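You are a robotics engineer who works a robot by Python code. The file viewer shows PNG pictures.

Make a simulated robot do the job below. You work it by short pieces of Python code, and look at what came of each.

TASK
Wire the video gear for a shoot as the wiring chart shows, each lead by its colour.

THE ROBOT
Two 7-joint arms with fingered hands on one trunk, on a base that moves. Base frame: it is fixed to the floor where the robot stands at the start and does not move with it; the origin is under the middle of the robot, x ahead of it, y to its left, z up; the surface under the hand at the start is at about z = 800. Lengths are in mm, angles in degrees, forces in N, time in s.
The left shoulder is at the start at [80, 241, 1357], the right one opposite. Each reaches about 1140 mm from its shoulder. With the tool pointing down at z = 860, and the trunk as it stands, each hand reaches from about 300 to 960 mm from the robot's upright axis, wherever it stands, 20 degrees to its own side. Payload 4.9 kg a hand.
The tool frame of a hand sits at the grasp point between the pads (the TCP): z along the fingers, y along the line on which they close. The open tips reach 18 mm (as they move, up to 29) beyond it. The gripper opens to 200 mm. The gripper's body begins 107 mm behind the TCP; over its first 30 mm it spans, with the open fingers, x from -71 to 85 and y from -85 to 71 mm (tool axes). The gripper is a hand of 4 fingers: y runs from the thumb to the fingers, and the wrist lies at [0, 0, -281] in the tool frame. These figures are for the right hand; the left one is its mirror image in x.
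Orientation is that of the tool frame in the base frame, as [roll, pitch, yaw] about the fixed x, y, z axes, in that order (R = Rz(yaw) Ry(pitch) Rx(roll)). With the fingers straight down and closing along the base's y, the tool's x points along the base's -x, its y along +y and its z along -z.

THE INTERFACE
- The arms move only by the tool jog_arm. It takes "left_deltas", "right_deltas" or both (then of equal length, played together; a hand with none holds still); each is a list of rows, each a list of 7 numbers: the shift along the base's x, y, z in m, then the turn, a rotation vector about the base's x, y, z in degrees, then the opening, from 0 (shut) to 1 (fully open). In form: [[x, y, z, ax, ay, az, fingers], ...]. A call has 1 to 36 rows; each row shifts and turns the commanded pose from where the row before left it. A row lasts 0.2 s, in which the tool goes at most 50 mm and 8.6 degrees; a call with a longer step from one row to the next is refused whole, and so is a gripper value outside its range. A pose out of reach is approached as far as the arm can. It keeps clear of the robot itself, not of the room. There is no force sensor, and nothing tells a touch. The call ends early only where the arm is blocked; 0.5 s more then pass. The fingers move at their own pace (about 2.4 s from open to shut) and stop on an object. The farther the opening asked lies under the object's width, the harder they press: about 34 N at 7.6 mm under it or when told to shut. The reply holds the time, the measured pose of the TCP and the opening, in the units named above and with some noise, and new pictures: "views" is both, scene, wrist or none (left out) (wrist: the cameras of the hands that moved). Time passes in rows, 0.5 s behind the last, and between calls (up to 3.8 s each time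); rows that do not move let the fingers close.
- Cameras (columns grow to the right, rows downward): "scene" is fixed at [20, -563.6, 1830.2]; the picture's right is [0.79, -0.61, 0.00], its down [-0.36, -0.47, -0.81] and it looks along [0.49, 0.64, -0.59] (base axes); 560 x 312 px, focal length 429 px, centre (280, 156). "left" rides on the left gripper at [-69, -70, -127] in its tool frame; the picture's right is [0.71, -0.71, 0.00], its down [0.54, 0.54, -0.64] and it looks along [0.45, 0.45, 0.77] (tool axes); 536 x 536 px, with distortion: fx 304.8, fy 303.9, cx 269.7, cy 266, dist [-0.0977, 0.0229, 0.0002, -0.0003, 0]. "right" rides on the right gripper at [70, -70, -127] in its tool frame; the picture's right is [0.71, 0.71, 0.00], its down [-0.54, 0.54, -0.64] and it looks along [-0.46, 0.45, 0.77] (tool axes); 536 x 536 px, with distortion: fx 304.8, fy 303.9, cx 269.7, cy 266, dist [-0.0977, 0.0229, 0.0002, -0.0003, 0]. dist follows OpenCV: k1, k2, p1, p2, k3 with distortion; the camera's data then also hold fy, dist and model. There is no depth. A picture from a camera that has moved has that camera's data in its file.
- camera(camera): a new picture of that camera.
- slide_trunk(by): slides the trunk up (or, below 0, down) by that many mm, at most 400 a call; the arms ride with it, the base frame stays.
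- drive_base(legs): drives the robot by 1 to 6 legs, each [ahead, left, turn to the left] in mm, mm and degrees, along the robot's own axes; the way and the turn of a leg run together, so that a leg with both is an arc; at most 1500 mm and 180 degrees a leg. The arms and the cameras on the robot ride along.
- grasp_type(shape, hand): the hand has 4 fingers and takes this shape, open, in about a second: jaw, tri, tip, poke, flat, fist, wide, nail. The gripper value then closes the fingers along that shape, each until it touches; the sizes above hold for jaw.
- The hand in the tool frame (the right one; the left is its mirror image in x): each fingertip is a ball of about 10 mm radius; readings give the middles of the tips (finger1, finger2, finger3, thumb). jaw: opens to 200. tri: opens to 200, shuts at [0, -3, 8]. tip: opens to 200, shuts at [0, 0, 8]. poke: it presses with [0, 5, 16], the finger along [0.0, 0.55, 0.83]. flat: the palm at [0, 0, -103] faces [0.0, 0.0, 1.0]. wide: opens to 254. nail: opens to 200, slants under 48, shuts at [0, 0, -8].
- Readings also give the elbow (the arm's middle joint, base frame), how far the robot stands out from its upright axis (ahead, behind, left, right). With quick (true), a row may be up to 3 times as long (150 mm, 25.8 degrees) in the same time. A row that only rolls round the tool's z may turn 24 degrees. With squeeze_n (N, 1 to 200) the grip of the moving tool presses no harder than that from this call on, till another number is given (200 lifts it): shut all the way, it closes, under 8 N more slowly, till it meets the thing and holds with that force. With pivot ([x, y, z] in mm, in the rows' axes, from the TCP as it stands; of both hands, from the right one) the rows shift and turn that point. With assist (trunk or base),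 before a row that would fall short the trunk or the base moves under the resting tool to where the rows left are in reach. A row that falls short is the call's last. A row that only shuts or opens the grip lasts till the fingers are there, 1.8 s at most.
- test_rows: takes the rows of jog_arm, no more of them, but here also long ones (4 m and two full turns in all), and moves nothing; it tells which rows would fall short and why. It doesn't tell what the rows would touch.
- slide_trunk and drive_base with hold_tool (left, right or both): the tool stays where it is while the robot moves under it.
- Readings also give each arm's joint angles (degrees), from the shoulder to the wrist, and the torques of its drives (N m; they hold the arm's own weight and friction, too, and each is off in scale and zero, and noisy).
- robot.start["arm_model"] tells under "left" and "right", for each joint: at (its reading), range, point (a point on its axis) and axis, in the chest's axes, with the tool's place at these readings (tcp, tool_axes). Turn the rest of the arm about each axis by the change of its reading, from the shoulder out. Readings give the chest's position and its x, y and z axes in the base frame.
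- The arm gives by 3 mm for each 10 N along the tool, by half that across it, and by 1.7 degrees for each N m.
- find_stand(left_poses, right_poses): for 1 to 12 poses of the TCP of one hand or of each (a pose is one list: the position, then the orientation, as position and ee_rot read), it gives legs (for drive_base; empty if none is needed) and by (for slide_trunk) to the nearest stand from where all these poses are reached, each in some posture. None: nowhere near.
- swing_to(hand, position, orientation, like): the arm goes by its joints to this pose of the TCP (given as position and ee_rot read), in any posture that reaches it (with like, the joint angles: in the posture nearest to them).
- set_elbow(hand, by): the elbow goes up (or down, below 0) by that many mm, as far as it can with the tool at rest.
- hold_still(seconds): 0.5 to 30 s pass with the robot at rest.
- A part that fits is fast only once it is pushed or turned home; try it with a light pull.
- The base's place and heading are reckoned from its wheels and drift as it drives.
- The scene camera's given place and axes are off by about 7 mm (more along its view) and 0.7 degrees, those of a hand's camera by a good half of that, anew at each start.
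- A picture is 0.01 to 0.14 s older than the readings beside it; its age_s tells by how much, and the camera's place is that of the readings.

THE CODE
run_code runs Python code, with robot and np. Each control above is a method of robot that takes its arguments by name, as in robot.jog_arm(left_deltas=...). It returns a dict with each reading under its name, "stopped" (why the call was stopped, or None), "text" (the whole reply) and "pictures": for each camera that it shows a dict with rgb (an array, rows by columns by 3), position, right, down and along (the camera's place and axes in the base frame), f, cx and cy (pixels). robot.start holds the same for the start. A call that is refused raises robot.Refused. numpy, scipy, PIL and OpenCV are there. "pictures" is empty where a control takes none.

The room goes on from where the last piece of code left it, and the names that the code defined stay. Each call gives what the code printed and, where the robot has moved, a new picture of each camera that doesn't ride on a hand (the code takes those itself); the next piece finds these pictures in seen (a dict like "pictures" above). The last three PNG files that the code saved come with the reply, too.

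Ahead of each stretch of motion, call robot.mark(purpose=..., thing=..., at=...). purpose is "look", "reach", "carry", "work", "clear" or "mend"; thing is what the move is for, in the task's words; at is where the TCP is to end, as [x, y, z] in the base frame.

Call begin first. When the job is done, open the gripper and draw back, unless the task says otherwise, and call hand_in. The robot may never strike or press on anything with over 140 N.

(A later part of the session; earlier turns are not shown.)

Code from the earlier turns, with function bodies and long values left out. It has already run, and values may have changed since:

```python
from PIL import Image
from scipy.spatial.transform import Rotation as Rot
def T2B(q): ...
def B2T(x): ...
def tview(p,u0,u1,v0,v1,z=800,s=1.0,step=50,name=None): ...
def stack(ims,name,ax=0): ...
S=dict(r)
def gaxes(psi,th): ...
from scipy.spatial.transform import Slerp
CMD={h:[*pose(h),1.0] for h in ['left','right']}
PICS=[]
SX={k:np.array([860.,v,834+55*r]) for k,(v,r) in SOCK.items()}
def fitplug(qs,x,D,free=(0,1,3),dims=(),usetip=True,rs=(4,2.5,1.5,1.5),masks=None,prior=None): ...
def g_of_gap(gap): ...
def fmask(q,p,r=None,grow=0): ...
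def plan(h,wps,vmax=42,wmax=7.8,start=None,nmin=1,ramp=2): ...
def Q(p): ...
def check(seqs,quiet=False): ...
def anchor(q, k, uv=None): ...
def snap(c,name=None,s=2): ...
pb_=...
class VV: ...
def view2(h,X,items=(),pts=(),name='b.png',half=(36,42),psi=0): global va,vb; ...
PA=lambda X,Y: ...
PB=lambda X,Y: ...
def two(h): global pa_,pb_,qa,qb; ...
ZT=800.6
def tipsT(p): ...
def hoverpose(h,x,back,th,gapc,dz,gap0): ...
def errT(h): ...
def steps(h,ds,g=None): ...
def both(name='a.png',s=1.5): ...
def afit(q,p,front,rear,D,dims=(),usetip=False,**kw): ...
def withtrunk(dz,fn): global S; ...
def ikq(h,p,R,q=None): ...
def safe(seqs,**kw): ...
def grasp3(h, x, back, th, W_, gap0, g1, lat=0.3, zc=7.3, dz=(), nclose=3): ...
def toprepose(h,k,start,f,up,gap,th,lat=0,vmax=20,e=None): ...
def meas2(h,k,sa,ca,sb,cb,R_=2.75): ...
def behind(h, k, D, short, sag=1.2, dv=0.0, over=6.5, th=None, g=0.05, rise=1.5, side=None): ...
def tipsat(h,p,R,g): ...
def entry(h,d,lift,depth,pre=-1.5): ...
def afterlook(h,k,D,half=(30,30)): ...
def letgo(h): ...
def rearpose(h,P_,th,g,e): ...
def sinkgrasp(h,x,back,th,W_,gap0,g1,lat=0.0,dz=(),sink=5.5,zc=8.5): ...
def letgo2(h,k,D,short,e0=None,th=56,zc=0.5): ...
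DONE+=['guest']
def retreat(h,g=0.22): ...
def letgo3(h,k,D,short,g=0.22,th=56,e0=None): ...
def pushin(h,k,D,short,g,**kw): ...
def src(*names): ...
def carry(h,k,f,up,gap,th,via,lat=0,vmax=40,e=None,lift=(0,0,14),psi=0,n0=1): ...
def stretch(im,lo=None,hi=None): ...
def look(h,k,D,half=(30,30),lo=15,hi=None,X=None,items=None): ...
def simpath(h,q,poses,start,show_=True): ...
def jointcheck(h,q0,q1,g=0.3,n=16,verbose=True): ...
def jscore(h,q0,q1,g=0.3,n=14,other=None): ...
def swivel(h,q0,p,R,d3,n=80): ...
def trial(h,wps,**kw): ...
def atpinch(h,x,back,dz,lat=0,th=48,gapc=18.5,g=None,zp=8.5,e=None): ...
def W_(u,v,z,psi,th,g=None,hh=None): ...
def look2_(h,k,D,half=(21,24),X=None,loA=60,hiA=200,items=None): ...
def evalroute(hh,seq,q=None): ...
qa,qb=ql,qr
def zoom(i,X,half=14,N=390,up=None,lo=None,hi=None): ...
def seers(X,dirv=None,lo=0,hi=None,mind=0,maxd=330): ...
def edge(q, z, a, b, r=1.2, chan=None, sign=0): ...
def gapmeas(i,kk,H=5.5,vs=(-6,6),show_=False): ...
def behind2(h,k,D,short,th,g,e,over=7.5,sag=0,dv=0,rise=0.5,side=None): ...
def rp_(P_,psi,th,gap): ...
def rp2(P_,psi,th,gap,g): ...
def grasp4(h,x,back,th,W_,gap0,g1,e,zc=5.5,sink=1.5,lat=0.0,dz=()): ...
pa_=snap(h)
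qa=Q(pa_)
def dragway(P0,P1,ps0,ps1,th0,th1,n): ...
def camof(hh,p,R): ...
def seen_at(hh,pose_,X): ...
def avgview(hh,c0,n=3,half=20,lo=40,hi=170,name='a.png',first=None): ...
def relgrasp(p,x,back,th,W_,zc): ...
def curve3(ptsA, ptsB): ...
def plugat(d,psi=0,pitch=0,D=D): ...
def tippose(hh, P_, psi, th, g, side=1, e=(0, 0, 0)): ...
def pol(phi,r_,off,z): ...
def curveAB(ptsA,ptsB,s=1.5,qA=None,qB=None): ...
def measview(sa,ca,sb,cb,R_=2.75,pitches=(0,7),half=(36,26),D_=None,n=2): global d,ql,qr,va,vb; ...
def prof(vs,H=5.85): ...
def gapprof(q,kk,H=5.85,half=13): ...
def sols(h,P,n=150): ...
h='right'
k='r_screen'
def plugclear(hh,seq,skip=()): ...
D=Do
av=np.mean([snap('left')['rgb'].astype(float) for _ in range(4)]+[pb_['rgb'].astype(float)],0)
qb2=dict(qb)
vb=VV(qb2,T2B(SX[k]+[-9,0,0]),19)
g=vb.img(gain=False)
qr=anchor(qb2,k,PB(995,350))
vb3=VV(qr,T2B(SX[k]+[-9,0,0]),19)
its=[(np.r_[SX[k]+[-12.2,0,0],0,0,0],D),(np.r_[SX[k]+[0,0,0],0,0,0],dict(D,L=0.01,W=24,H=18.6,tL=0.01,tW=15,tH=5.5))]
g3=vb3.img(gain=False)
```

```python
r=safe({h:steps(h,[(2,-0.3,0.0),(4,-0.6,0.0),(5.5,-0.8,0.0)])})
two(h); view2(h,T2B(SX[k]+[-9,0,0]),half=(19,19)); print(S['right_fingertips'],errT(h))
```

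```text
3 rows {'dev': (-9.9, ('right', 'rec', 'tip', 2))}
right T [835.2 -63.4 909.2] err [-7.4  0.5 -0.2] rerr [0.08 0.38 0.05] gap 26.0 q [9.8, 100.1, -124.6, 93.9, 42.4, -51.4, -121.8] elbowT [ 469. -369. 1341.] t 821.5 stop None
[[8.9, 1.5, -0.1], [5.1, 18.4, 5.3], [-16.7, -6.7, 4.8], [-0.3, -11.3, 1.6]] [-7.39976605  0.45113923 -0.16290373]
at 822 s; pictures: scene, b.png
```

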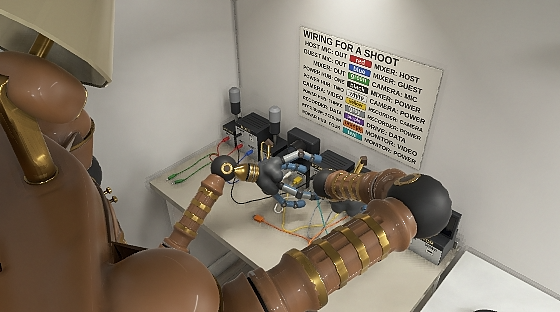

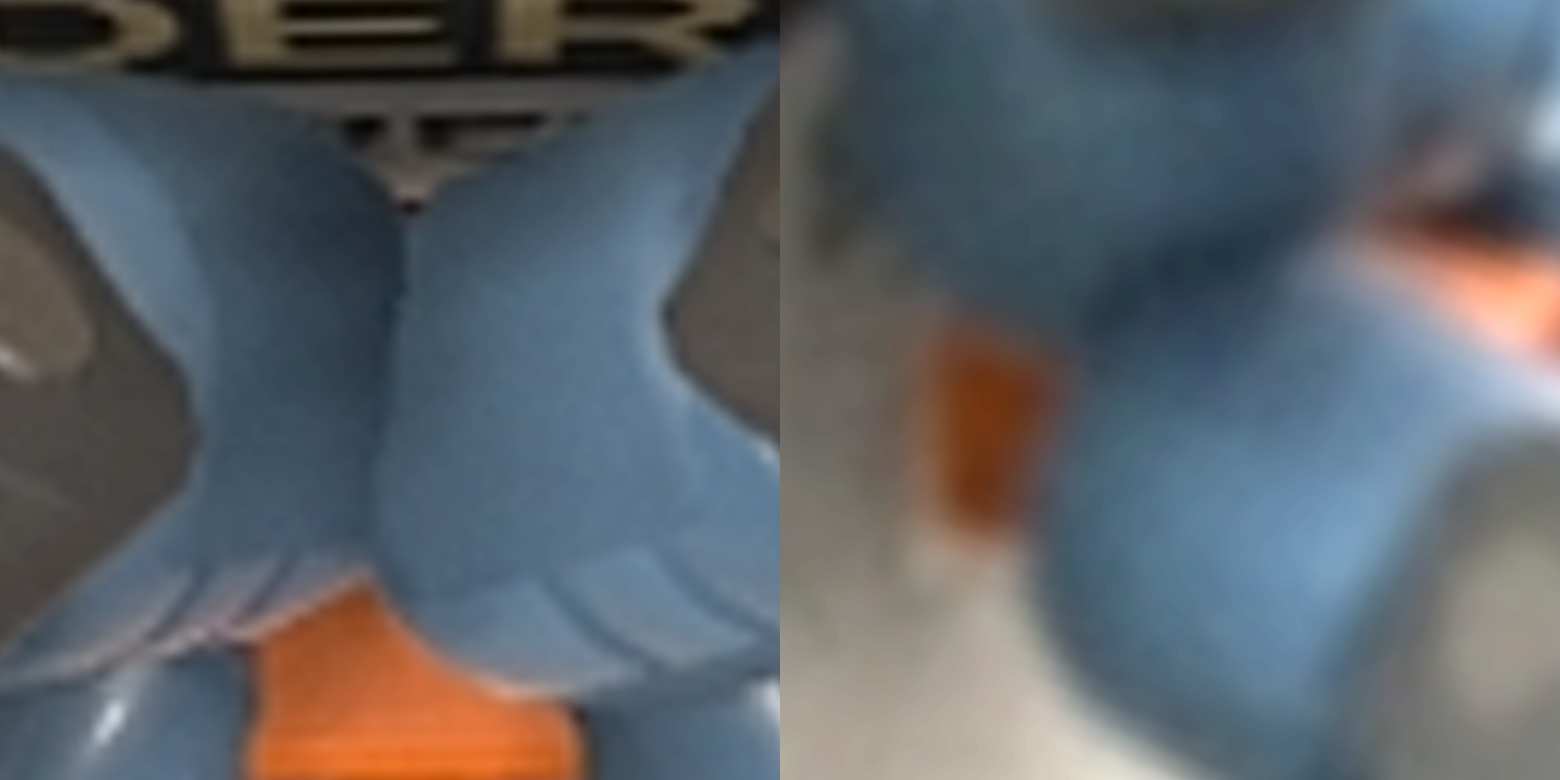

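```python
robot.mark(purpose='clear',thing='orange lead plug at recorder screen',at=T2B([812,-62,925]).round().tolist())
c=CMD[h]
s=[(c[0]+T2B([-6.5,1.2,0.3]),c[1],0.04),(c[0]+T2B([-9,1.4,2.5]),c[1],0.08),(c[0]+T2B([-16,1.5,7]),c[1],0.15),(c[0]+T2B([-26,1.5,14]),c[1],0.2),(c[0]+T2B([-30,1.5,18]),c[1],0.2)]
r=safe({h:s},squeeze_n=2)
two(h); view2(h,T2B(SX[k]+[-14,0,0]),half=(28,28)); print(gapmeas(pa_['id'],k)[:3])
Image.fromarray(gapprof(Q(pa_),k,H=5.5)).save('a.png')
```

```text
5 rows {'dev': (-3.4, ('right', 'rec', 'tip', 0))}
right T [812.9 -62.6 927.7] err [ 0.3 -0.2  0.3] rerr [ 0.14 -0.22 -0.04] gap 40.7 q [11.4, 102.1, -123.4, 99.6, 41.4, -54.6, -119.4] elbowT [ 462. -380. 1354.] t 823.4 stop None
(np.float64(0.341), np.float64(1.65), np.float64(0.35))
at 823 s; pictures: scene, b.png, a.png
```

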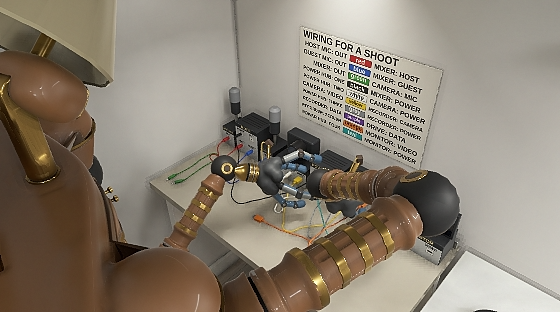

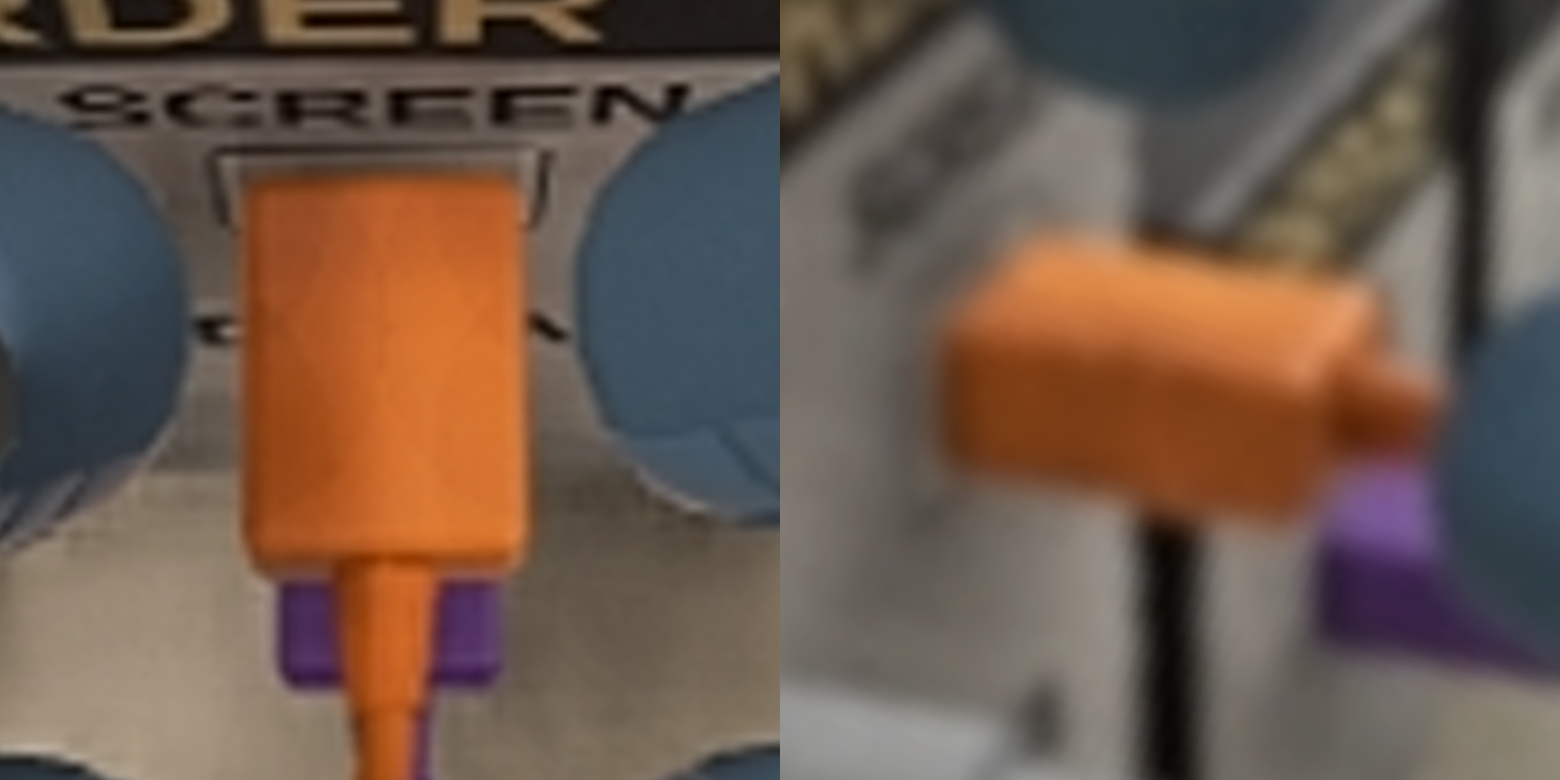

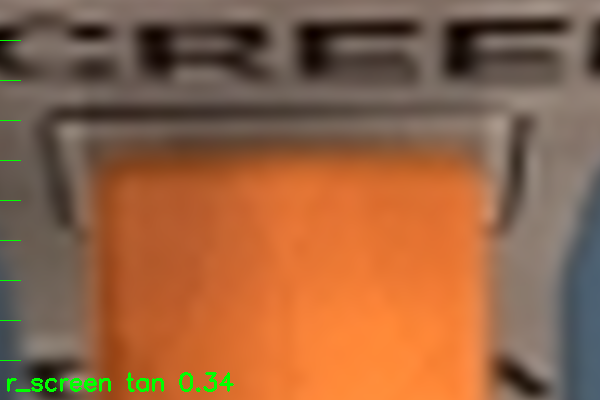

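```python
L_=[gapprof(Q(pa_),k,H=5.5)]
for kk in ['r_camera','c_video','drive','r_data']:
    c_=[]
    for i,p in enumerate(PICS):
        if 'tcp' not in p: continue
        cam=B2T(p['position']); dd=cam-SX[kk]
        if abs(dd[1])<12 and -110<dd[0]<-10 and dd[2]<215:
            try: g_=gapmeas(i,kk)[:3]
            except Exception: g_=None
            c_.append((i,dd.round().astype(int).tolist(),round(float(p['cmd'][2]),2) if p.get('cmd') is not None else None,None if g_ is None else float(g_[2])))
    print(kk,c_[-7:])
```

```text
Traceback (most recent call last):
  File "code423", line 10, in <module>
    c_.append((i,dd.round().astype(int).tolist(),round(float(p['cmd'][2]),2) if p.get('cmd') is not None else None,None if g_ is None else float(g_[2])))
                                                             ~~~~~~~~^^^
IndexError: tuple index out of range
at 823 s; pictures: none, as the robot has not moved
```

```python
for kk in ['r_camera','c_video','drive','r_data']:
    c_=[]
    for i,p in enumerate(PICS):
        if 'tcp' not in p: continue
        cam=B2T(p['position']); dd=cam-SX[kk]
        if abs(dd[1])<12 and -110<dd[0]<-10 and dd[2]<215:
            try: g_=gapmeas(i,kk)[:3]
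            except Exception: g_=None
            c_.append((i,dd.round().astype(int).tolist(),None if g_ is None else float(g_[2])))
    print(kk,c_[-7:])
```

```text
r_camera [(150, [-59, -3, 168], 2.4), (152, [-79, -1, 176], 0.21), (154, [-74, -2, 167], 1.24), (156, [-74, -2, 171], 0.34), (158, [-93, 0, 188], -0.17), (236, [-108, 1, 142], 0.51), (238, [-109, -7, 149], -2.41)]
c_video [(164, [-102, 9, 162], -1.7), (166, [-93, 9, 158], 0.91), (168, [-97, 10, 160], None)]
drive [(52, [-103, 4, 171], -1.77), (54, [-103, 4, 171], -1.77), (56, [-103, 2, 145], -2.28), (58, [-103, 2, 141], -2.3), (303, [-93, 0, 168], -0.39), (305, [-89, -2, 144], 0.99), (335, [-76, 0, 173], 1.91)]
r_data [(352, [-74, -2, 171], -0.73), (354, [-69, 4, 169], None), (356, [-61, 4, 169], -0.69), (358, [-61, 4, 169], -0.68), (360, [-61, 2, 171], None), (373, [-75, -1, 170], 0.56)]
at 823 s; pictures: none, as the robot has not moved
```

```python
L_=[gapprof(Q(pa_),k,H=5.5)]+[gapprof(Q(PICS[i]),kk,H=5.5) for i,kk in [(156,'r_camera'),(158,'r_camera'),(236,'r_camera'),(373,'r_data'),(335,'drive')]]
Image.fromarray(np.vstack([np.hstack(L_[:3]),np.hstack(L_[3:])])).save('a.png')
for kk in ['r_camera','c_video','drive','r_data']:
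    c_=[]
    for i,p in enumerate(PICS):
        if 'tcp' not in p: continue
        cam=B2T(p['position']); dd=cam-SX[kk]
        if abs(dd[1])<70 and -130<dd[0]<-10 and dd[2]<280 and i>150: c_.append((i,dd.round().astype(int).tolist()))
    print(kk,c_)
```

```text
r_camera [(152, [-79, -1, 176]), (154, [-74, -2, 167]), (156, [-74, -2, 171]), (158, [-93, 0, 188]), (228, [-125, 27, 148]), (230, [-122, 23, 149]), (232, [-116, 14, 145]), (234, [-114, 2, 167]), (236, [-108, 1, 142]), (238, [-109, -7, 149]), (239, [-112, -4, 141]), (306, [-48, -1, 225]), (308, [-33, -1, 227]), (310, [-95, 0, 223]), (312, [-83, -2, 220]), (352, [-74, -66, 171]), (354, [-69, -60, 169]), (356, [-61, -60, 169]), (358, [-61, -60, 169]), (360, [-61, -62, 171]), (362, [-65, -46, 169]), (364, [-62, -46, 170]), (366, [-61, -45, 170]), (368, [-52, -45, 169]), (370, [-67, -46, 173]), (373, [-75, -65, 170]), (425, [-115, 62, 192]), (426, [-115, 62, 192]), (427, [-115, 62, 192]), (428, [-115, 62, 192]), (429, [-115, 62, 192]), (431, [-115, 62, 192]), (432, [-115, 62, 192]), (433, [-115, 62, 192]), (434, [-115, 62, 192]), (436, [-116, 62, 191]), (438, [-116, 62, 191]), (440, [-116, 62, 191]), (442, [-116, 62, 191]), (444, [-116, 61, 190]), (446, [-116, 61, 190]), (630, [-69, -64, 226]), (635, [-58, -62, 226]), (641, [-50, -63, 227]), (643, [-46, -63, 227]), (645, [-41, -64, 227]), (647, [-65, -63, 245])]
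c_video [(164, [-102, 9, 162]), (166, [-93, 9, 158]), (168, [-97, 10, 160]), (170, [-95, 15, 158]), (172, [-90, 14, 160]), (174, [-83, 13, 160]), (176, [-119, 12, 184]), (190, [-71, 47, 171]), (192, [-77, 47, 138]), (194, [-76, 47, 146]), (196, [-62, 47, 169]), (198, [-62, 47, 169]), (200, [-48, 49, 174]), (202, [-44, 47, 173]), (204, [-65, 49, 176]), (206, [-56, 48, 172]), (208, [-54, 46, 174]), (264, [-125, -49, 161]), (266, [-125, -50, 161]), (268, [-125, -49, 161]), (270, [-126, -50, 161]), (273, [-125, -49, 161]), (275, [-125, -49, 161]), (277, [-125, -50, 161]), (279, [-125, -49, 161]), (281, [-126, -50, 161]), (283, [-125, -50, 161]), (285, [-125, -50, 162]), (287, [-125, -50, 162]), (347, [-126, 19, 185]), (350, [-124, 20, 182]), (353, [-124, 20, 183]), (355, [-124, 20, 182]), (357, [-124, 20, 183]), (359, [-126, 21, 183]), (361, [-125, 21, 183]), (363, [-124, 20, 183]), (365, [-125, 20, 184]), (367, [-125, 20, 184]), (369, [-126, 20, 183]), (371, [-125, 20, 182]), (374, [-126, 20, 184]), (479, [-32, -69, 230]), (485, [-88, -70, 263]), (543, [-127, 18, 192]), (545, [-127, 18, 191]), (593, [-126, 16, 189]), (594, [-126, 16, 189]), (595, [-126, 16, 189]), (597, [-126, 16, 189]), (598, [-126, 16, 189]), (599, [-126, 16, 189]), (600, [-126, 16, 189]), (602, [-126, 16, 190]), (604, [-126, 16, 189]), (606, [-126, 16, 189]), (608, [-126, 16, 188]), (612, [-126, 16, 188]), (613, [-126, 16, 188]), (615, [-126, 16, 189]), (617, [-128, 17, 191]), (619, [-126, 16, 192]), (631, [-123, 18, 198]), (632, [-122, 18, 198]), (633, [-122, 18, 198]), (634, [-122, 18, 198]), (636, [-122, 18, 199]), (637, [-122, 18, 198]), (638, [-122, 18, 198]), (639, [-122, 18, 198]), (640, [-122, 18, 198]), (642, [-123, 18, 199]), (644, [-123, 18, 199]), (646, [-123, 18, 199]), (648, [-122, 18, 198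])]
drive [(291, [-100, -54, 144]), (303, [-93, 0, 168]), (305, [-89, -2, 144]), (335, [-76, 0, 173]), (337, [-83, -19, 168]), (339, [-75, -18, 170]), (341, [-67, -19, 168]), (343, [-78, -18, 174]), (376, [-125, -65, 181]), (378, [-125, -65, 181]), (381, [-125, -65, 181]), (386, [-125, -65, 181]), (390, [-125, -66, 180]), (392, [-126, -67, 180]), (394, [-125, -67, 180]), (396, [-127, -67, 180]), (478, [-128, -9, 190]), (480, [-129, -8, 189]), (482, [-129, -8, 189]), (484, [-129, -8, 189]), (486, [-129, -8, 189]), (514, [-130, -6, 184]), (516, [-129, -6, 184]), (518, [-129, -6, 184]), (520, [-129, -6, 184])]
r_data [(152, [-79, 63, 176]), (154, [-74, 62, 167]), (156, [-75, 62, 171]), (158, [-93, 64, 188]), (234, [-115, 66, 167]), (236, [-108, 65, 142]), (238, [-110, 57, 149]), (239, [-112, 60, 141]), (306, [-48, 63, 225]), (308, [-33, 63, 227]), (310, [-96, 64, 223]), (312, [-83, 62, 220]), (352, [-74, -2, 171]), (354, [-69, 4, 169]), (356, [-61, 4, 169]), (358, [-61, 4, 169]), (360, [-61, 2, 171]), (362, [-65, 18, 169]), (364, [-62, 18, 170]), (366, [-61, 19, 170]), (368, [-53, 19, 169]), (370, [-68, 18, 173]), (373, [-75, -1, 170]), (630, [-69, 0, 226]), (635, [-58, 2, 226]), (641, [-50, 1, 227]), (643, [-46, 1, 227]), (645, [-41, 0, 227]), (647, [-65, 1, 245])]
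at 823 s; pictures: a.png
```

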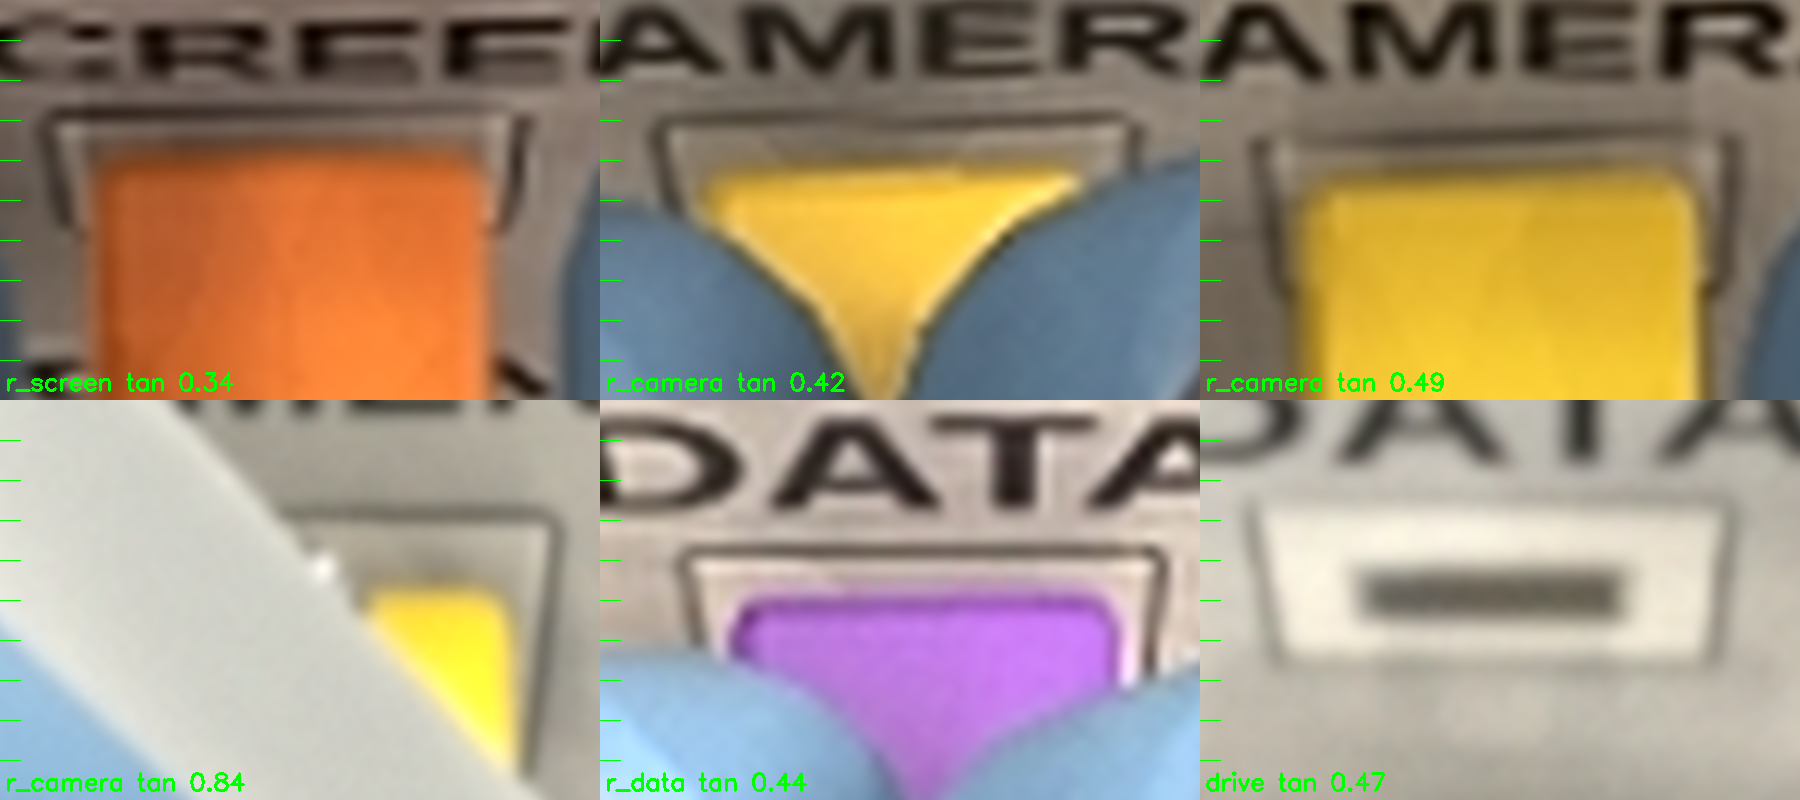

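```python
robot.mark(purpose='work',thing='press orange lead plug home in recorder screen',at=T2B([826,-62,910]).round().tolist())
e=np.array([-0.7,0.1,0.2]); ur=SX[k][0]-0.4-D['L']
s=[rearpose(h,[ur-20,SX[k][1],SX[k][2]+6],46,0.13,e)]+behind2(h,k,D,0.4,46,0.09,e,over=7.0)
print([(B2T(a[0]).round(1).tolist(),a[2]) for a in s])
r=safe({h:s},squeeze_n=200)
two(h); view2(h,T2B(SX[k]+[-14,0,0]),half=(28,28)); print(errT(h),S['right_fingertips'])
Image.fromarray(gapprof(Q(pa_),k,H=5.5)).save('a.png')
```

```text
[([814.8, -62.5, 918.3], 0.13), ([819.5, -62.5, 910.2], 0.09), ([822.0, -62.5, 910.2], 0.09), ([826.0, -63.0, 910.4], 0.09), ([828.5, -63.5, 910.6], 0.09), ([830.9, -64.0, 910.7], 0.09)]
6 rows {'dev': (-0.5, ('right', 'rec', 'tip', 5))}
right T [826.3 -62.6 911.9] err [-4.6  1.5  1.2] rerr [ 0.33  0.35 -0.04] gap 18.4 q [10.6, 100.0, -123.8, 96.1, 40.8, -53.3, -119.7] elbowT [ 468. -374. 1338.] t 825.1 stop None
[-4.61501666  1.47133533  1.15432612] [[18.1, 0.1, 7.8], [-1.2, 20.5, 9.5], [-19.2, 0.6, 8.9], [-0.3, -18.3, 7.8]]
at 825 s; pictures: scene, b.png, a.png
```

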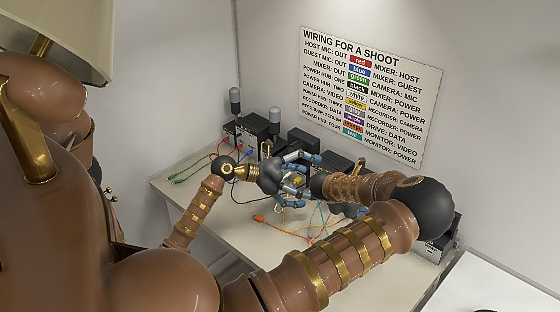

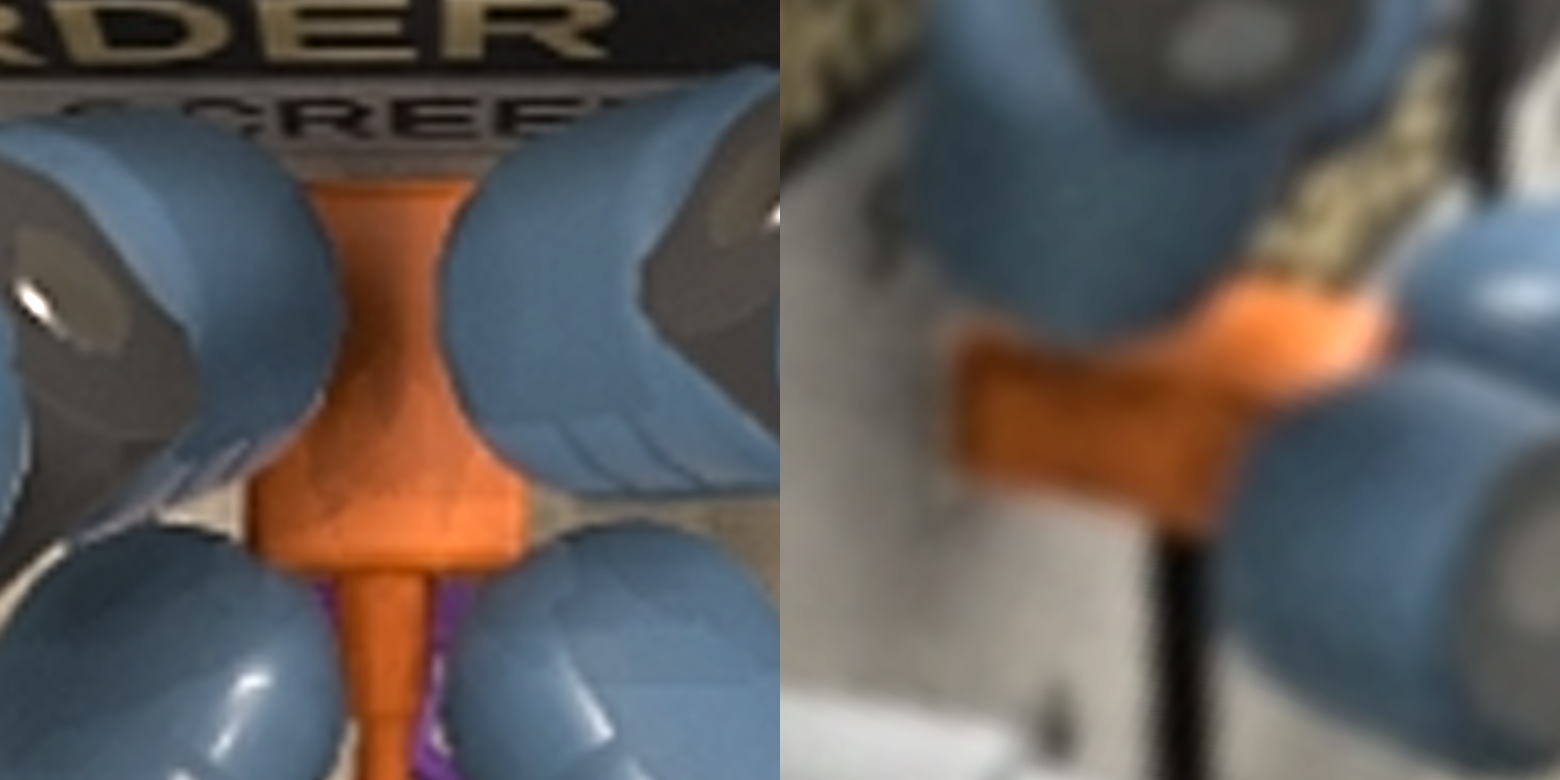

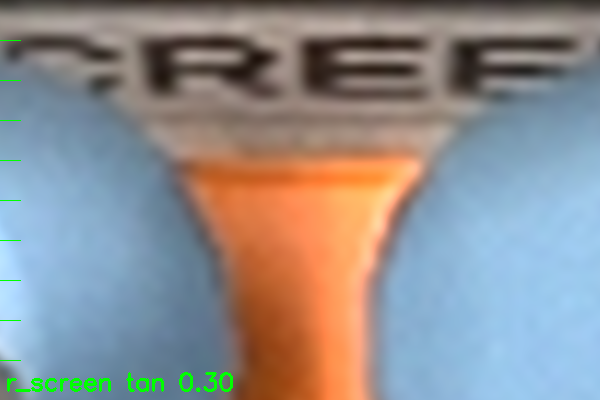

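```python
r=safe({h:steps(h,[(2,-0.4,-0.2),(3.8,-0.8,-0.4)])})
two(h); print(errT(h),S['right_fingertips'])
i0=pa_['id']; Image.fromarray(gapprof(Q(pa_),k,H=5.5)).save('a.png')
```

```text
2 rows {'dev': (-4.3, ('right', 'rec', 'tip', 1))}
right T [826.6 -61.6 912. ] err [-8.1  3.2  1.7] rerr [0.4  0.61 0.06] gap 18.4 q [10.6, 99.9, -123.9, 95.8, 41.2, -53.0, -120.1] elbowT [ 468. -374. 1338.] t 825.8 stop None
[-8.14626637  3.23972228  1.65432612] [[19.4, -0.9, 8.4], [0.7, 20.9, 9.3], [-19.2, 0.6, 8.9], [-0.3, -18.3, 7.8]]
at 826 s; pictures: scene, a.png
```

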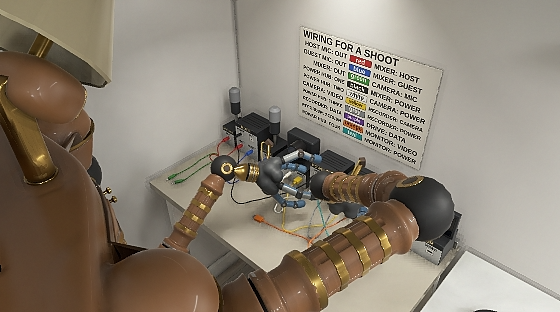

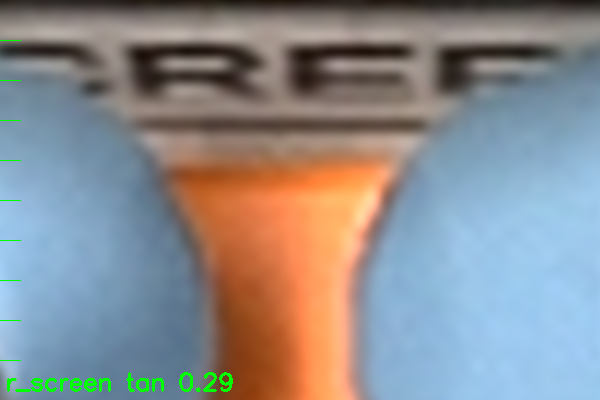

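```python
DONE.append('r_screen')
robot.mark(purpose='clear',thing='orange lead plug at recorder screen',at=T2B([790,-62,945]).round().tolist())
c=CMD[h]
s=[(c[0]+T2B([-9,1.5,0]),c[1],0.09),(c[0]+T2B([-17,2,3]),c[1],0.14),(c[0]+T2B([-28,2,16]),c[1],0.2),(c[0]+T2B([-42,2,34]),c[1],0.25)]
r=safe({h:s},squeeze_n=14)
two(h); both('b.png')
def scene(n=4):
    ims=[snap('scene') for _ in range(n)]
    q=Q(ims[0]); q['rgb']=np.mean([p['rgb'].astype(float) for p in ims],0).astype(np.uint8); return q
qs_=scene(3)
tview(qs_,470,860,-360,660,ZT+4,1.5,50,'a.png')
```

```text
4 rows {'dev': (4.7, ('right', 'rec', 'tip', 0)), 'arms': (24.9, ('tip', 'pip', 3))}
right T [791.7 -64.3 944.8] err [-1.  -1.5  0.5] rerr [ 0.23 -0.03 -0.19] gap 48.6 q [12.6, 104.6, -122.3, 104.2, 41.7, -56.9, -116.7] elbowT [ 456. -387. 1371.] t 827.1 stop None
at 827 s; pictures: scene, b.png, a.png
```

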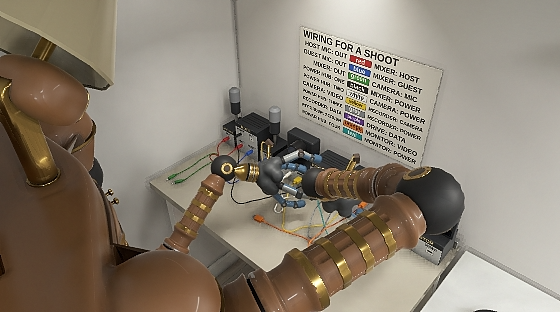

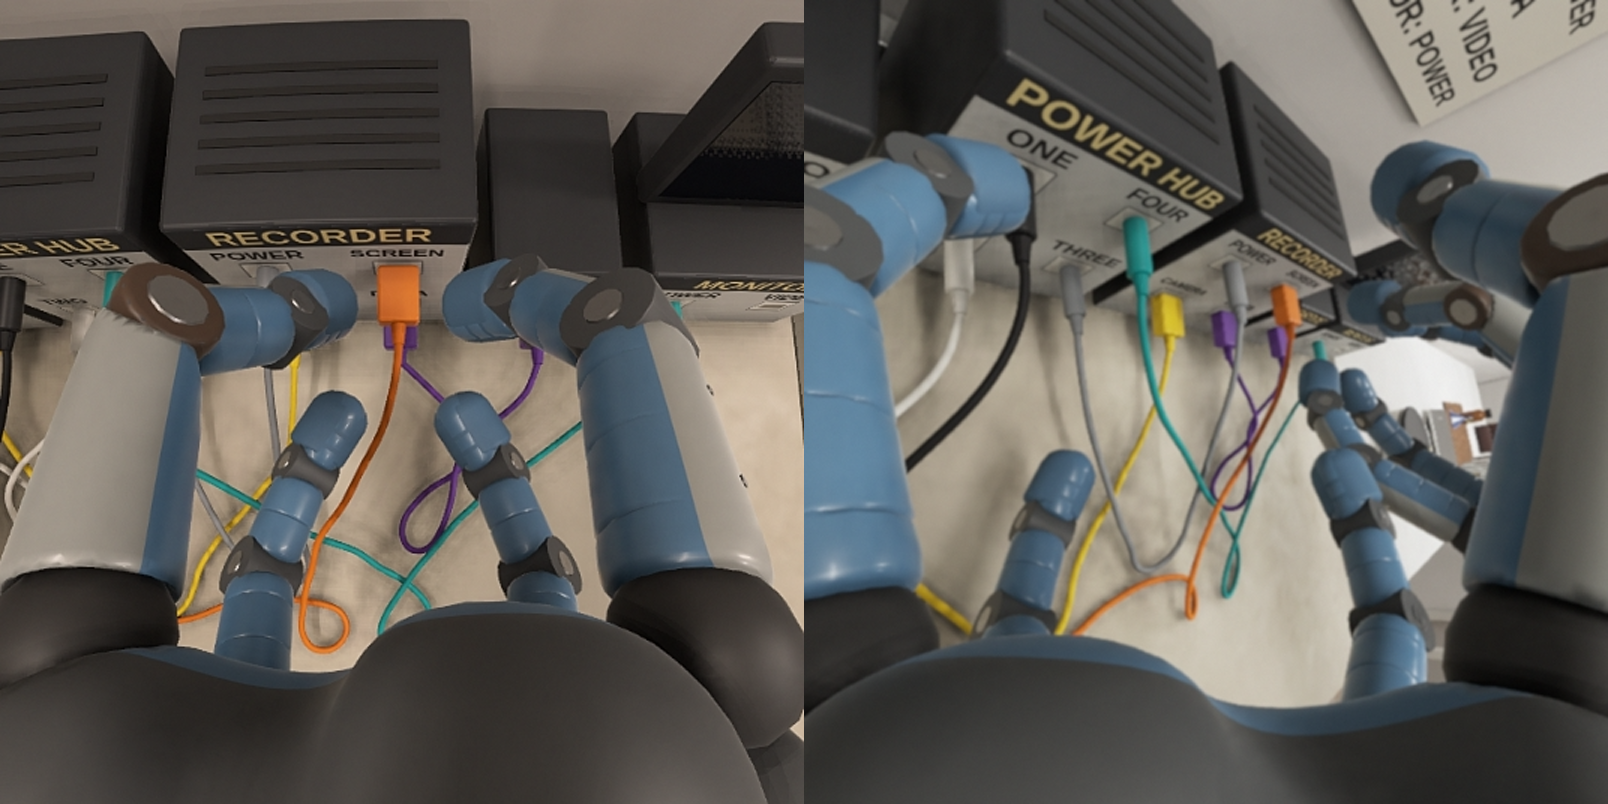

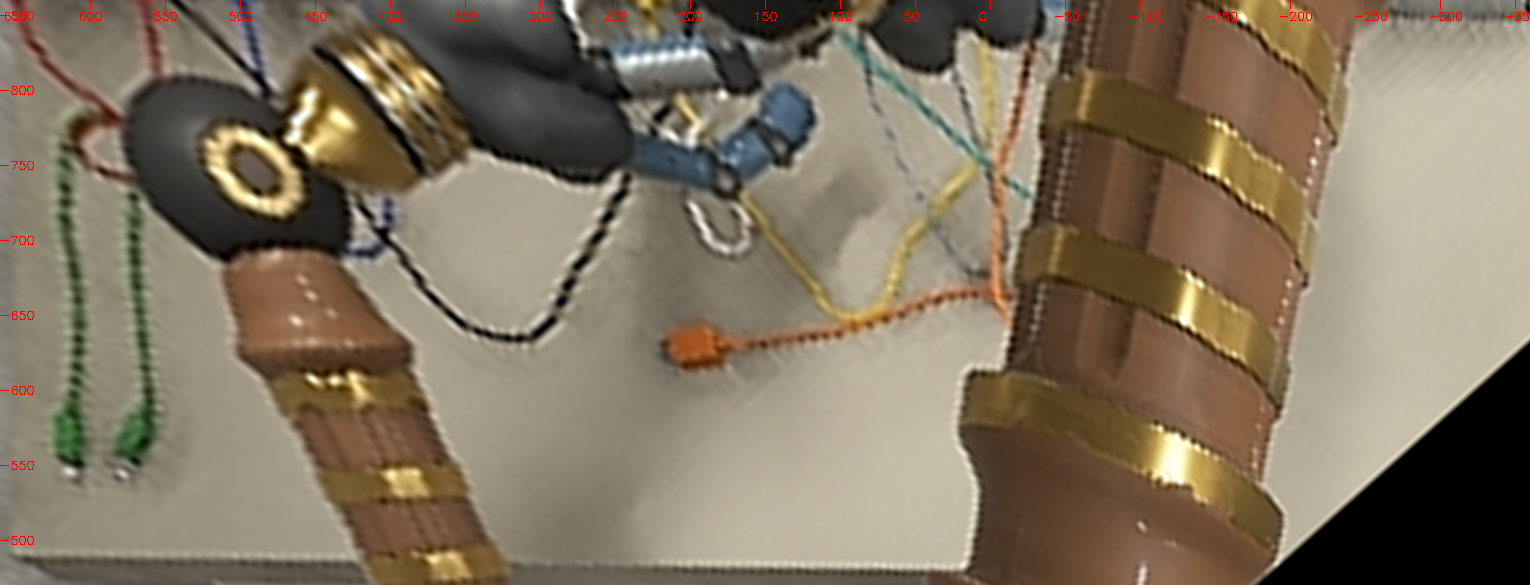

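```python
k='m_video'
x0=np.array([628,209,ZT+5.5,90,0,0.])
P=hoverpose(h,x0,26,46,18.5,36,30); print(B2T(P[0]).round())
R0=CMD[h][1]; sl=Slerp([0,1],Rot.from_matrix([R0,P[1]]))
sr=plan(h,[(T2B([720,-40,965]),sl(0.2).as_matrix(),0.25),(T2B([640,130,920]),sl(0.85).as_matrix(),P[2]),P],vmax=36)
cl=CMD['left']
sl_=plan('left',[(T2B([735,200,965]),cl[1],None),(T2B([720,370,975]),cl[1],None)],vmax=32)
n=max(len(sr),len(sl_)); b=check({'right':sr+[sr[-1]]*(n-len(sr)),'left':sl_+[sl_[-1]]*(n-len(sl_))})
print(plugclear('left',sl_),plugclear('right',sr),seen_at('left',sl_[-1],x0[:3]))
```

```text
[628. 191. 865.]
check 14 rows ikerr 0.3 {'wall': (88.1, ('left', 'wrist', 9)), 'back': (170.4, ('left', 'tip', 0)), 'table': (30.4, ('right', 'tip', 13)), 'dev': (32.0, ('left', 'hub', 'tip', 0)), 'arms': (41.0, ('tip', 'pip', 0))} {'right': [-3.0, 102.0, -138.0, 89.0, 18.0, 16.0, -149.0], 'left': [33.0, 13.0, 17.0, 114.0, 64.0, -93.0, 137.0]}
(np.float64(35.4), 'tip', 'one', 0) (np.float64(41.6), 'tip', 'r_screen', 0) (array([ 687.,  494., 1072.]), array([257., 369.]), 393)
at 827 s; pictures: none, as the robot has not moved
```

```python
qq=evalroute('right',sr)[3]; print(np.array(qq).round()[::2])
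assert np.abs(np.diff(np.array(qq),axis=0)).max()<25
robot.mark(purpose='reach',thing='second orange lead plug',at=P[0].round().tolist())
r=safe({'right':sr,'left':sl_},squeeze_n=14)
two(h); both()
```

```text
[[  14.  105. -123.  106.   41.  -55. -118.]
 [  18.  108. -122.  115.   34.  -47. -122.]
 [  19.  108. -123.  116.   30.  -36. -129.]
 [  17.  108. -126.  113.   27.  -24. -136.]
 [  12.  109. -129.  108.   25.  -11. -142.]
 [   6.  108. -133.  102.   23.    3. -146.]
 [  -1.  104. -137.   92.   19.   13. -149.]]
14 rows {}
right T [629.1 190.2 862.9] err [ 1.1 -0.4 -1.6] rerr [0.23 0.25 0.21] gap 48.9 q [-1.5, 100.4, -135.2, 88.7, 9.0, 14.8, -142.3] elbowT [ 485. -285. 1341.] t 830.3 stop None
left T [717.3 370.9 973.8] err [-2.7  0.9 -1.2] rerr [ 0.16  0.23 -0.19] gap 142.4 q [32.4, 12.4, 18.1, 114.7, 64.2, -93.7, 136.2] elbowT [239. 287. 862.] t 830.3 stop None
at 830 s; pictures: scene, a.png
```

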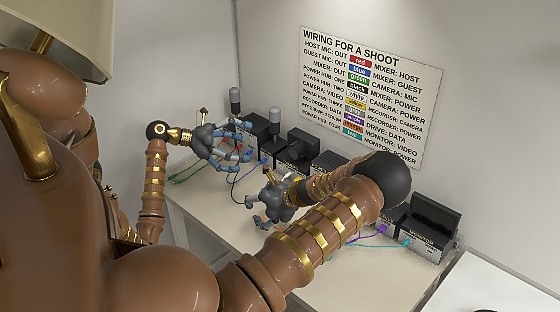

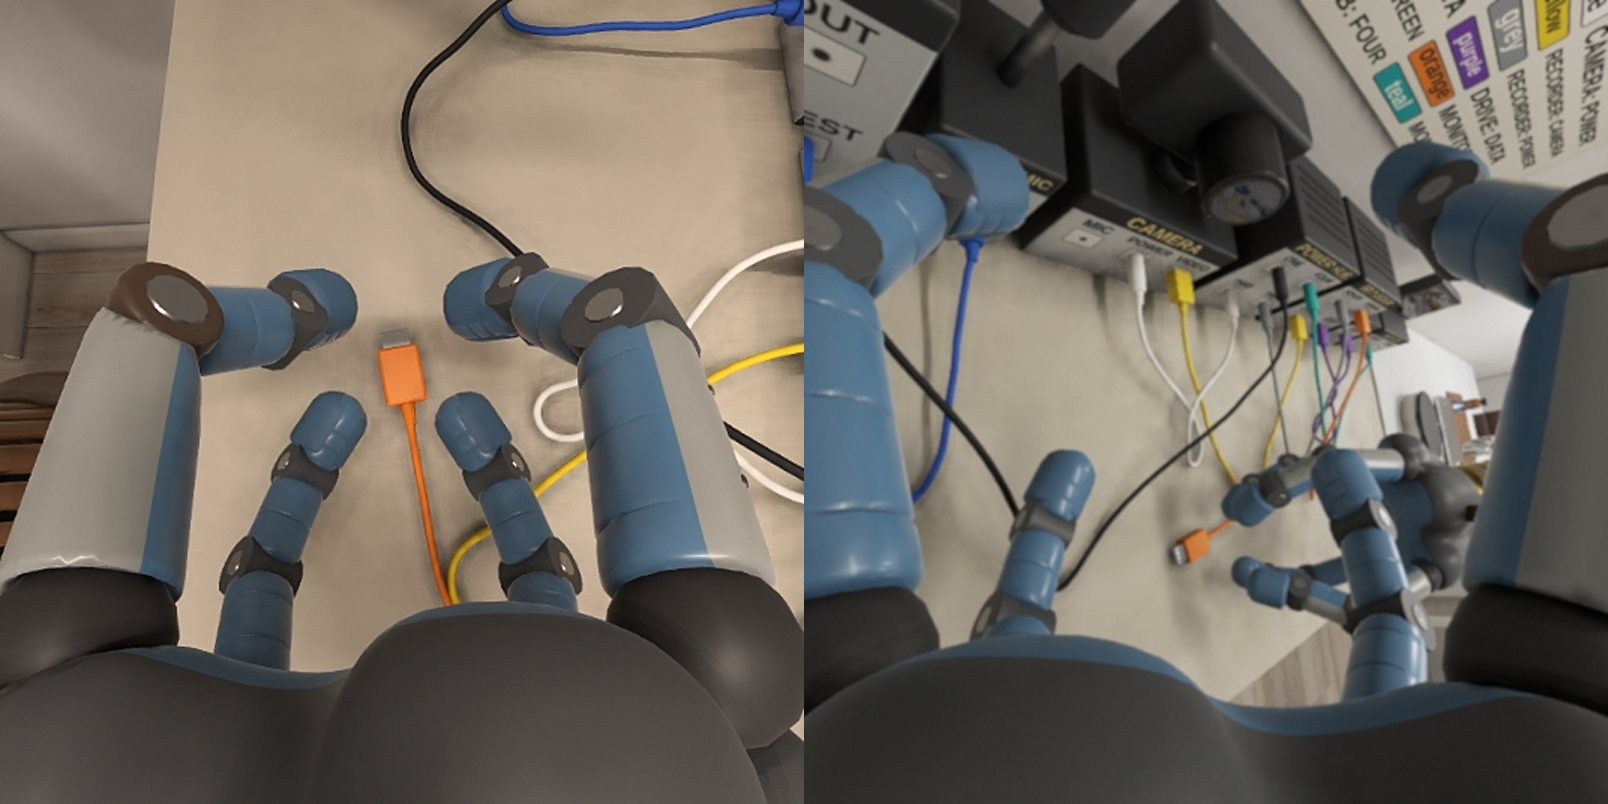

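```python
x,_=afit(qa,pa_,np.array([397,347])/1.5,np.array([406,404])/1.5,D,usetip=False)
view2(h,T2B([x[0],x[1]-10,ZT+5]),items=[(x,D)],half=(30,30),psi=x[3])
```

```text
[626.8 215.1 806.1  98.8   0.    0. ] {} 0.57
at 830 s; pictures: b.png
```

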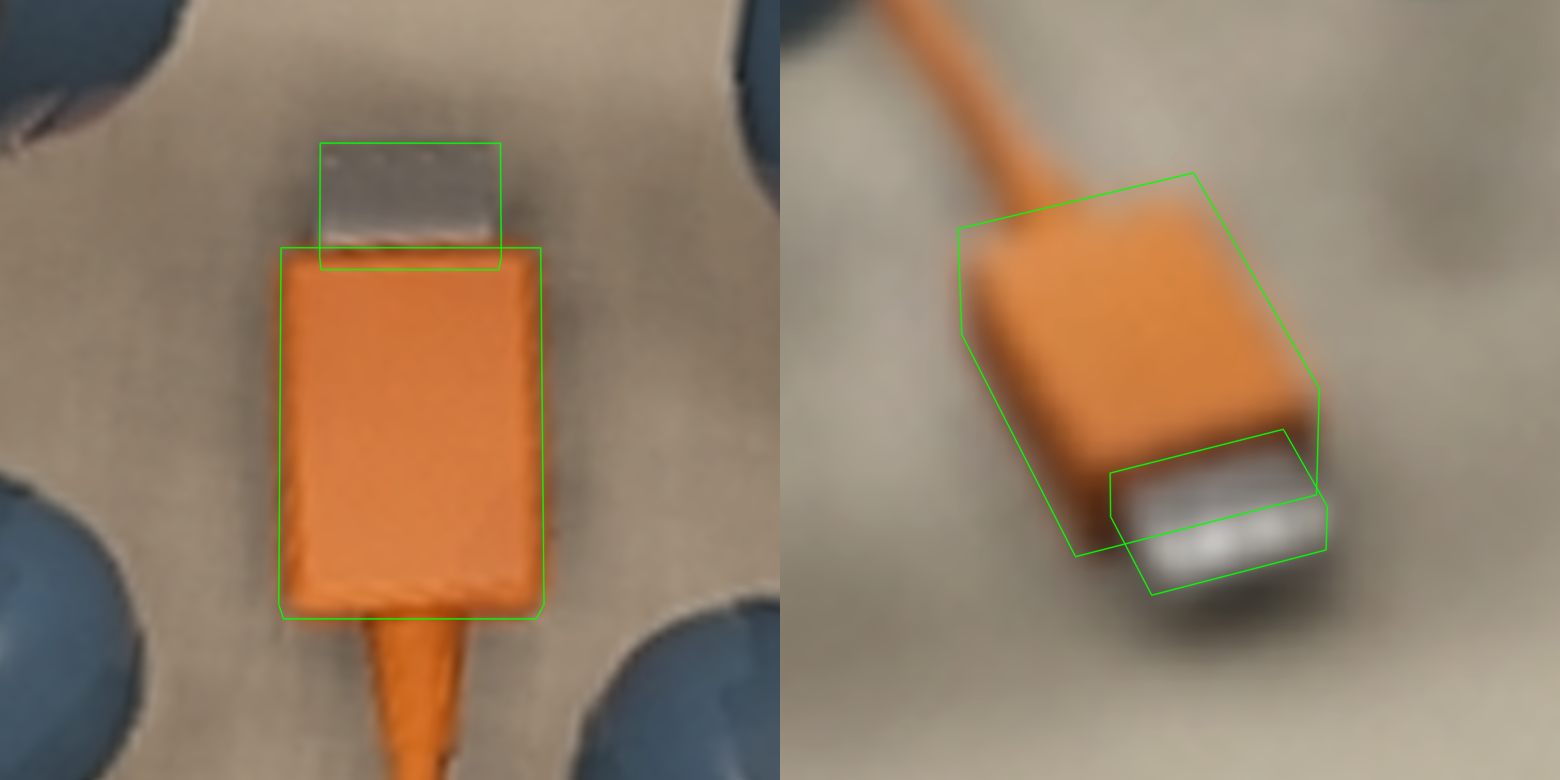

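```python
e=np.array([0.6,-0.3,0.0]); g0=g_of_gap(25.5)
s=[atpinch(h,np.r_[x[:3],ps,0,0],24,dz,lat=0.4,th=46,g=g0,e=e) for ps,dz in [(94,26),(98,15),(x[3],7),(x[3],2.6)]]
print(np.array(evalroute(h,s)[3]).round()[-1])
r=safe({h:s},squeeze_n=14)
two(h); x,_,ee=fitplug([qa],x,D,free=(0,1,3),usetip=False,masks=[fmask(qa,pa_)]); print(x.round(1),ee)
dd=relgrasp(pa_,x,23.5,46,18.5,9.0); print(tipsT(pa_).round(1), errT(h))
view2(h,T2B([x[0],x[1]-10,ZT+5]),items=[(x,D)],half=(40,40),psi=x[3])
```

```text
[  -5.   96. -136.   79.    6.   25. -146.]
4 rows {'table': (-1.4, ('right', 'tip', 3))}
right T [627.4 197.7 832.8] err [-0.9 -1.5  1.7] rerr [0.26 0.21 0.14] gap 44.0 q [-2.4, 93.8, -132.2, 79.5, -4.9, 25.0, -138.6] elbowT [ 488. -277. 1289.] t 831.6 stop None
[625.3 214.3 806.1 103.    0.    0. ] 0.5904561187140006
needed shift T [ 1.5  1.1 -3.8] fwd 0.7 left -1.7
[[646.6 222.4 843.7]
 [651.3 192.5 811.2]
 [606.7 185.8 812.1]
 [601.6 214.4 843.6]] [-0.94634548 -1.47119729  1.69544188]
at 832 s; pictures: scene, b.png
```

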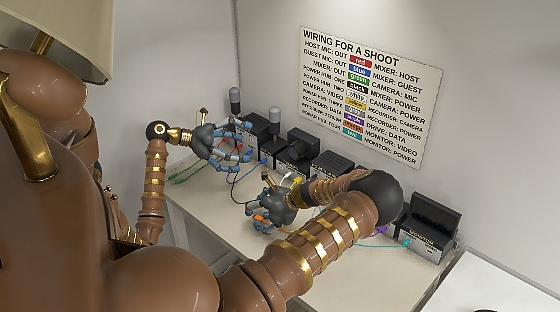

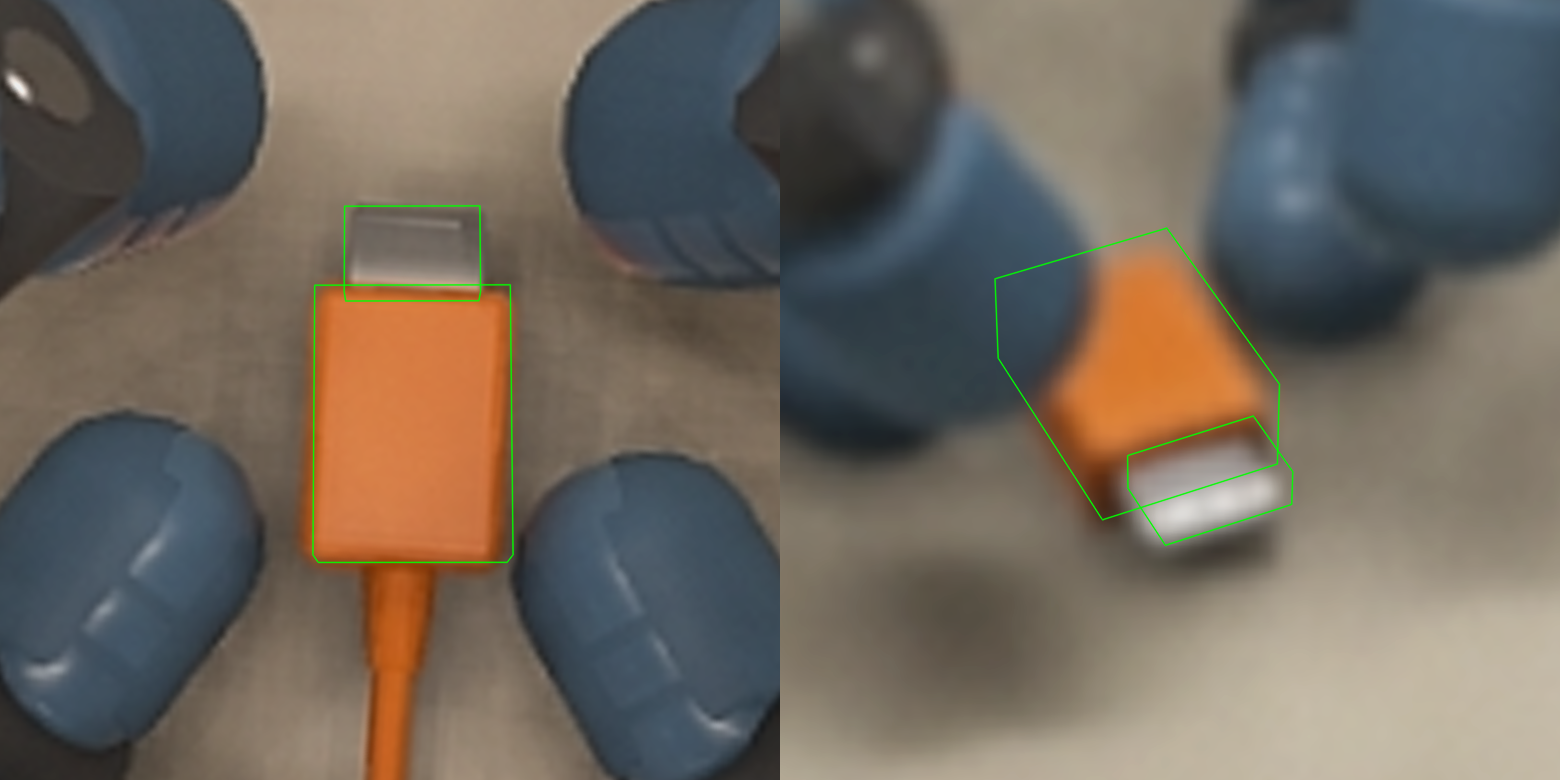

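```python
f,l,_,_=gaxes(100,0); d_=B2T(f*1.2-l*1.2); d_[2]=-0.9
s=steps(h,[d_])+steps(h,[d_]*4,g=0.04)
r=safe({h:s},squeeze_n=14)
two(h); view2(h,T2B([x[0],x[1]-10,ZT+12]),half=(40,40),psi=99); print(S[h+'_fingertips'],tipsT(pa_).round(1), errT(h))
```

```text
5 rows {'table': (-2.3, ('right', 'tip', 0))}
right T [628.7 200.  831. ] err [-0.6 -0.6  0.8] rerr [0.26 0.21 0.04] gap 26.6 q [-2.6, 93.7, -132.2, 79.3, -4.8, 25.0, -138.6] elbowT [ 483. -275. 1287.] t 837.4 stop None
[[8.6, 1.5, -0.3], [6.5, 17.5, 4.9], [-16.2, -6.8, 4.9], [0.4, -12.5, 2.9]] [[635.3 204.3 834.8]
 [645.7 200.8 821.9]
 [612.8 196.5 822.9]
 [619.  207.  835.6]] [-0.60734611 -0.55101321  0.79544188]
at 838 s; pictures: scene, b.png
```

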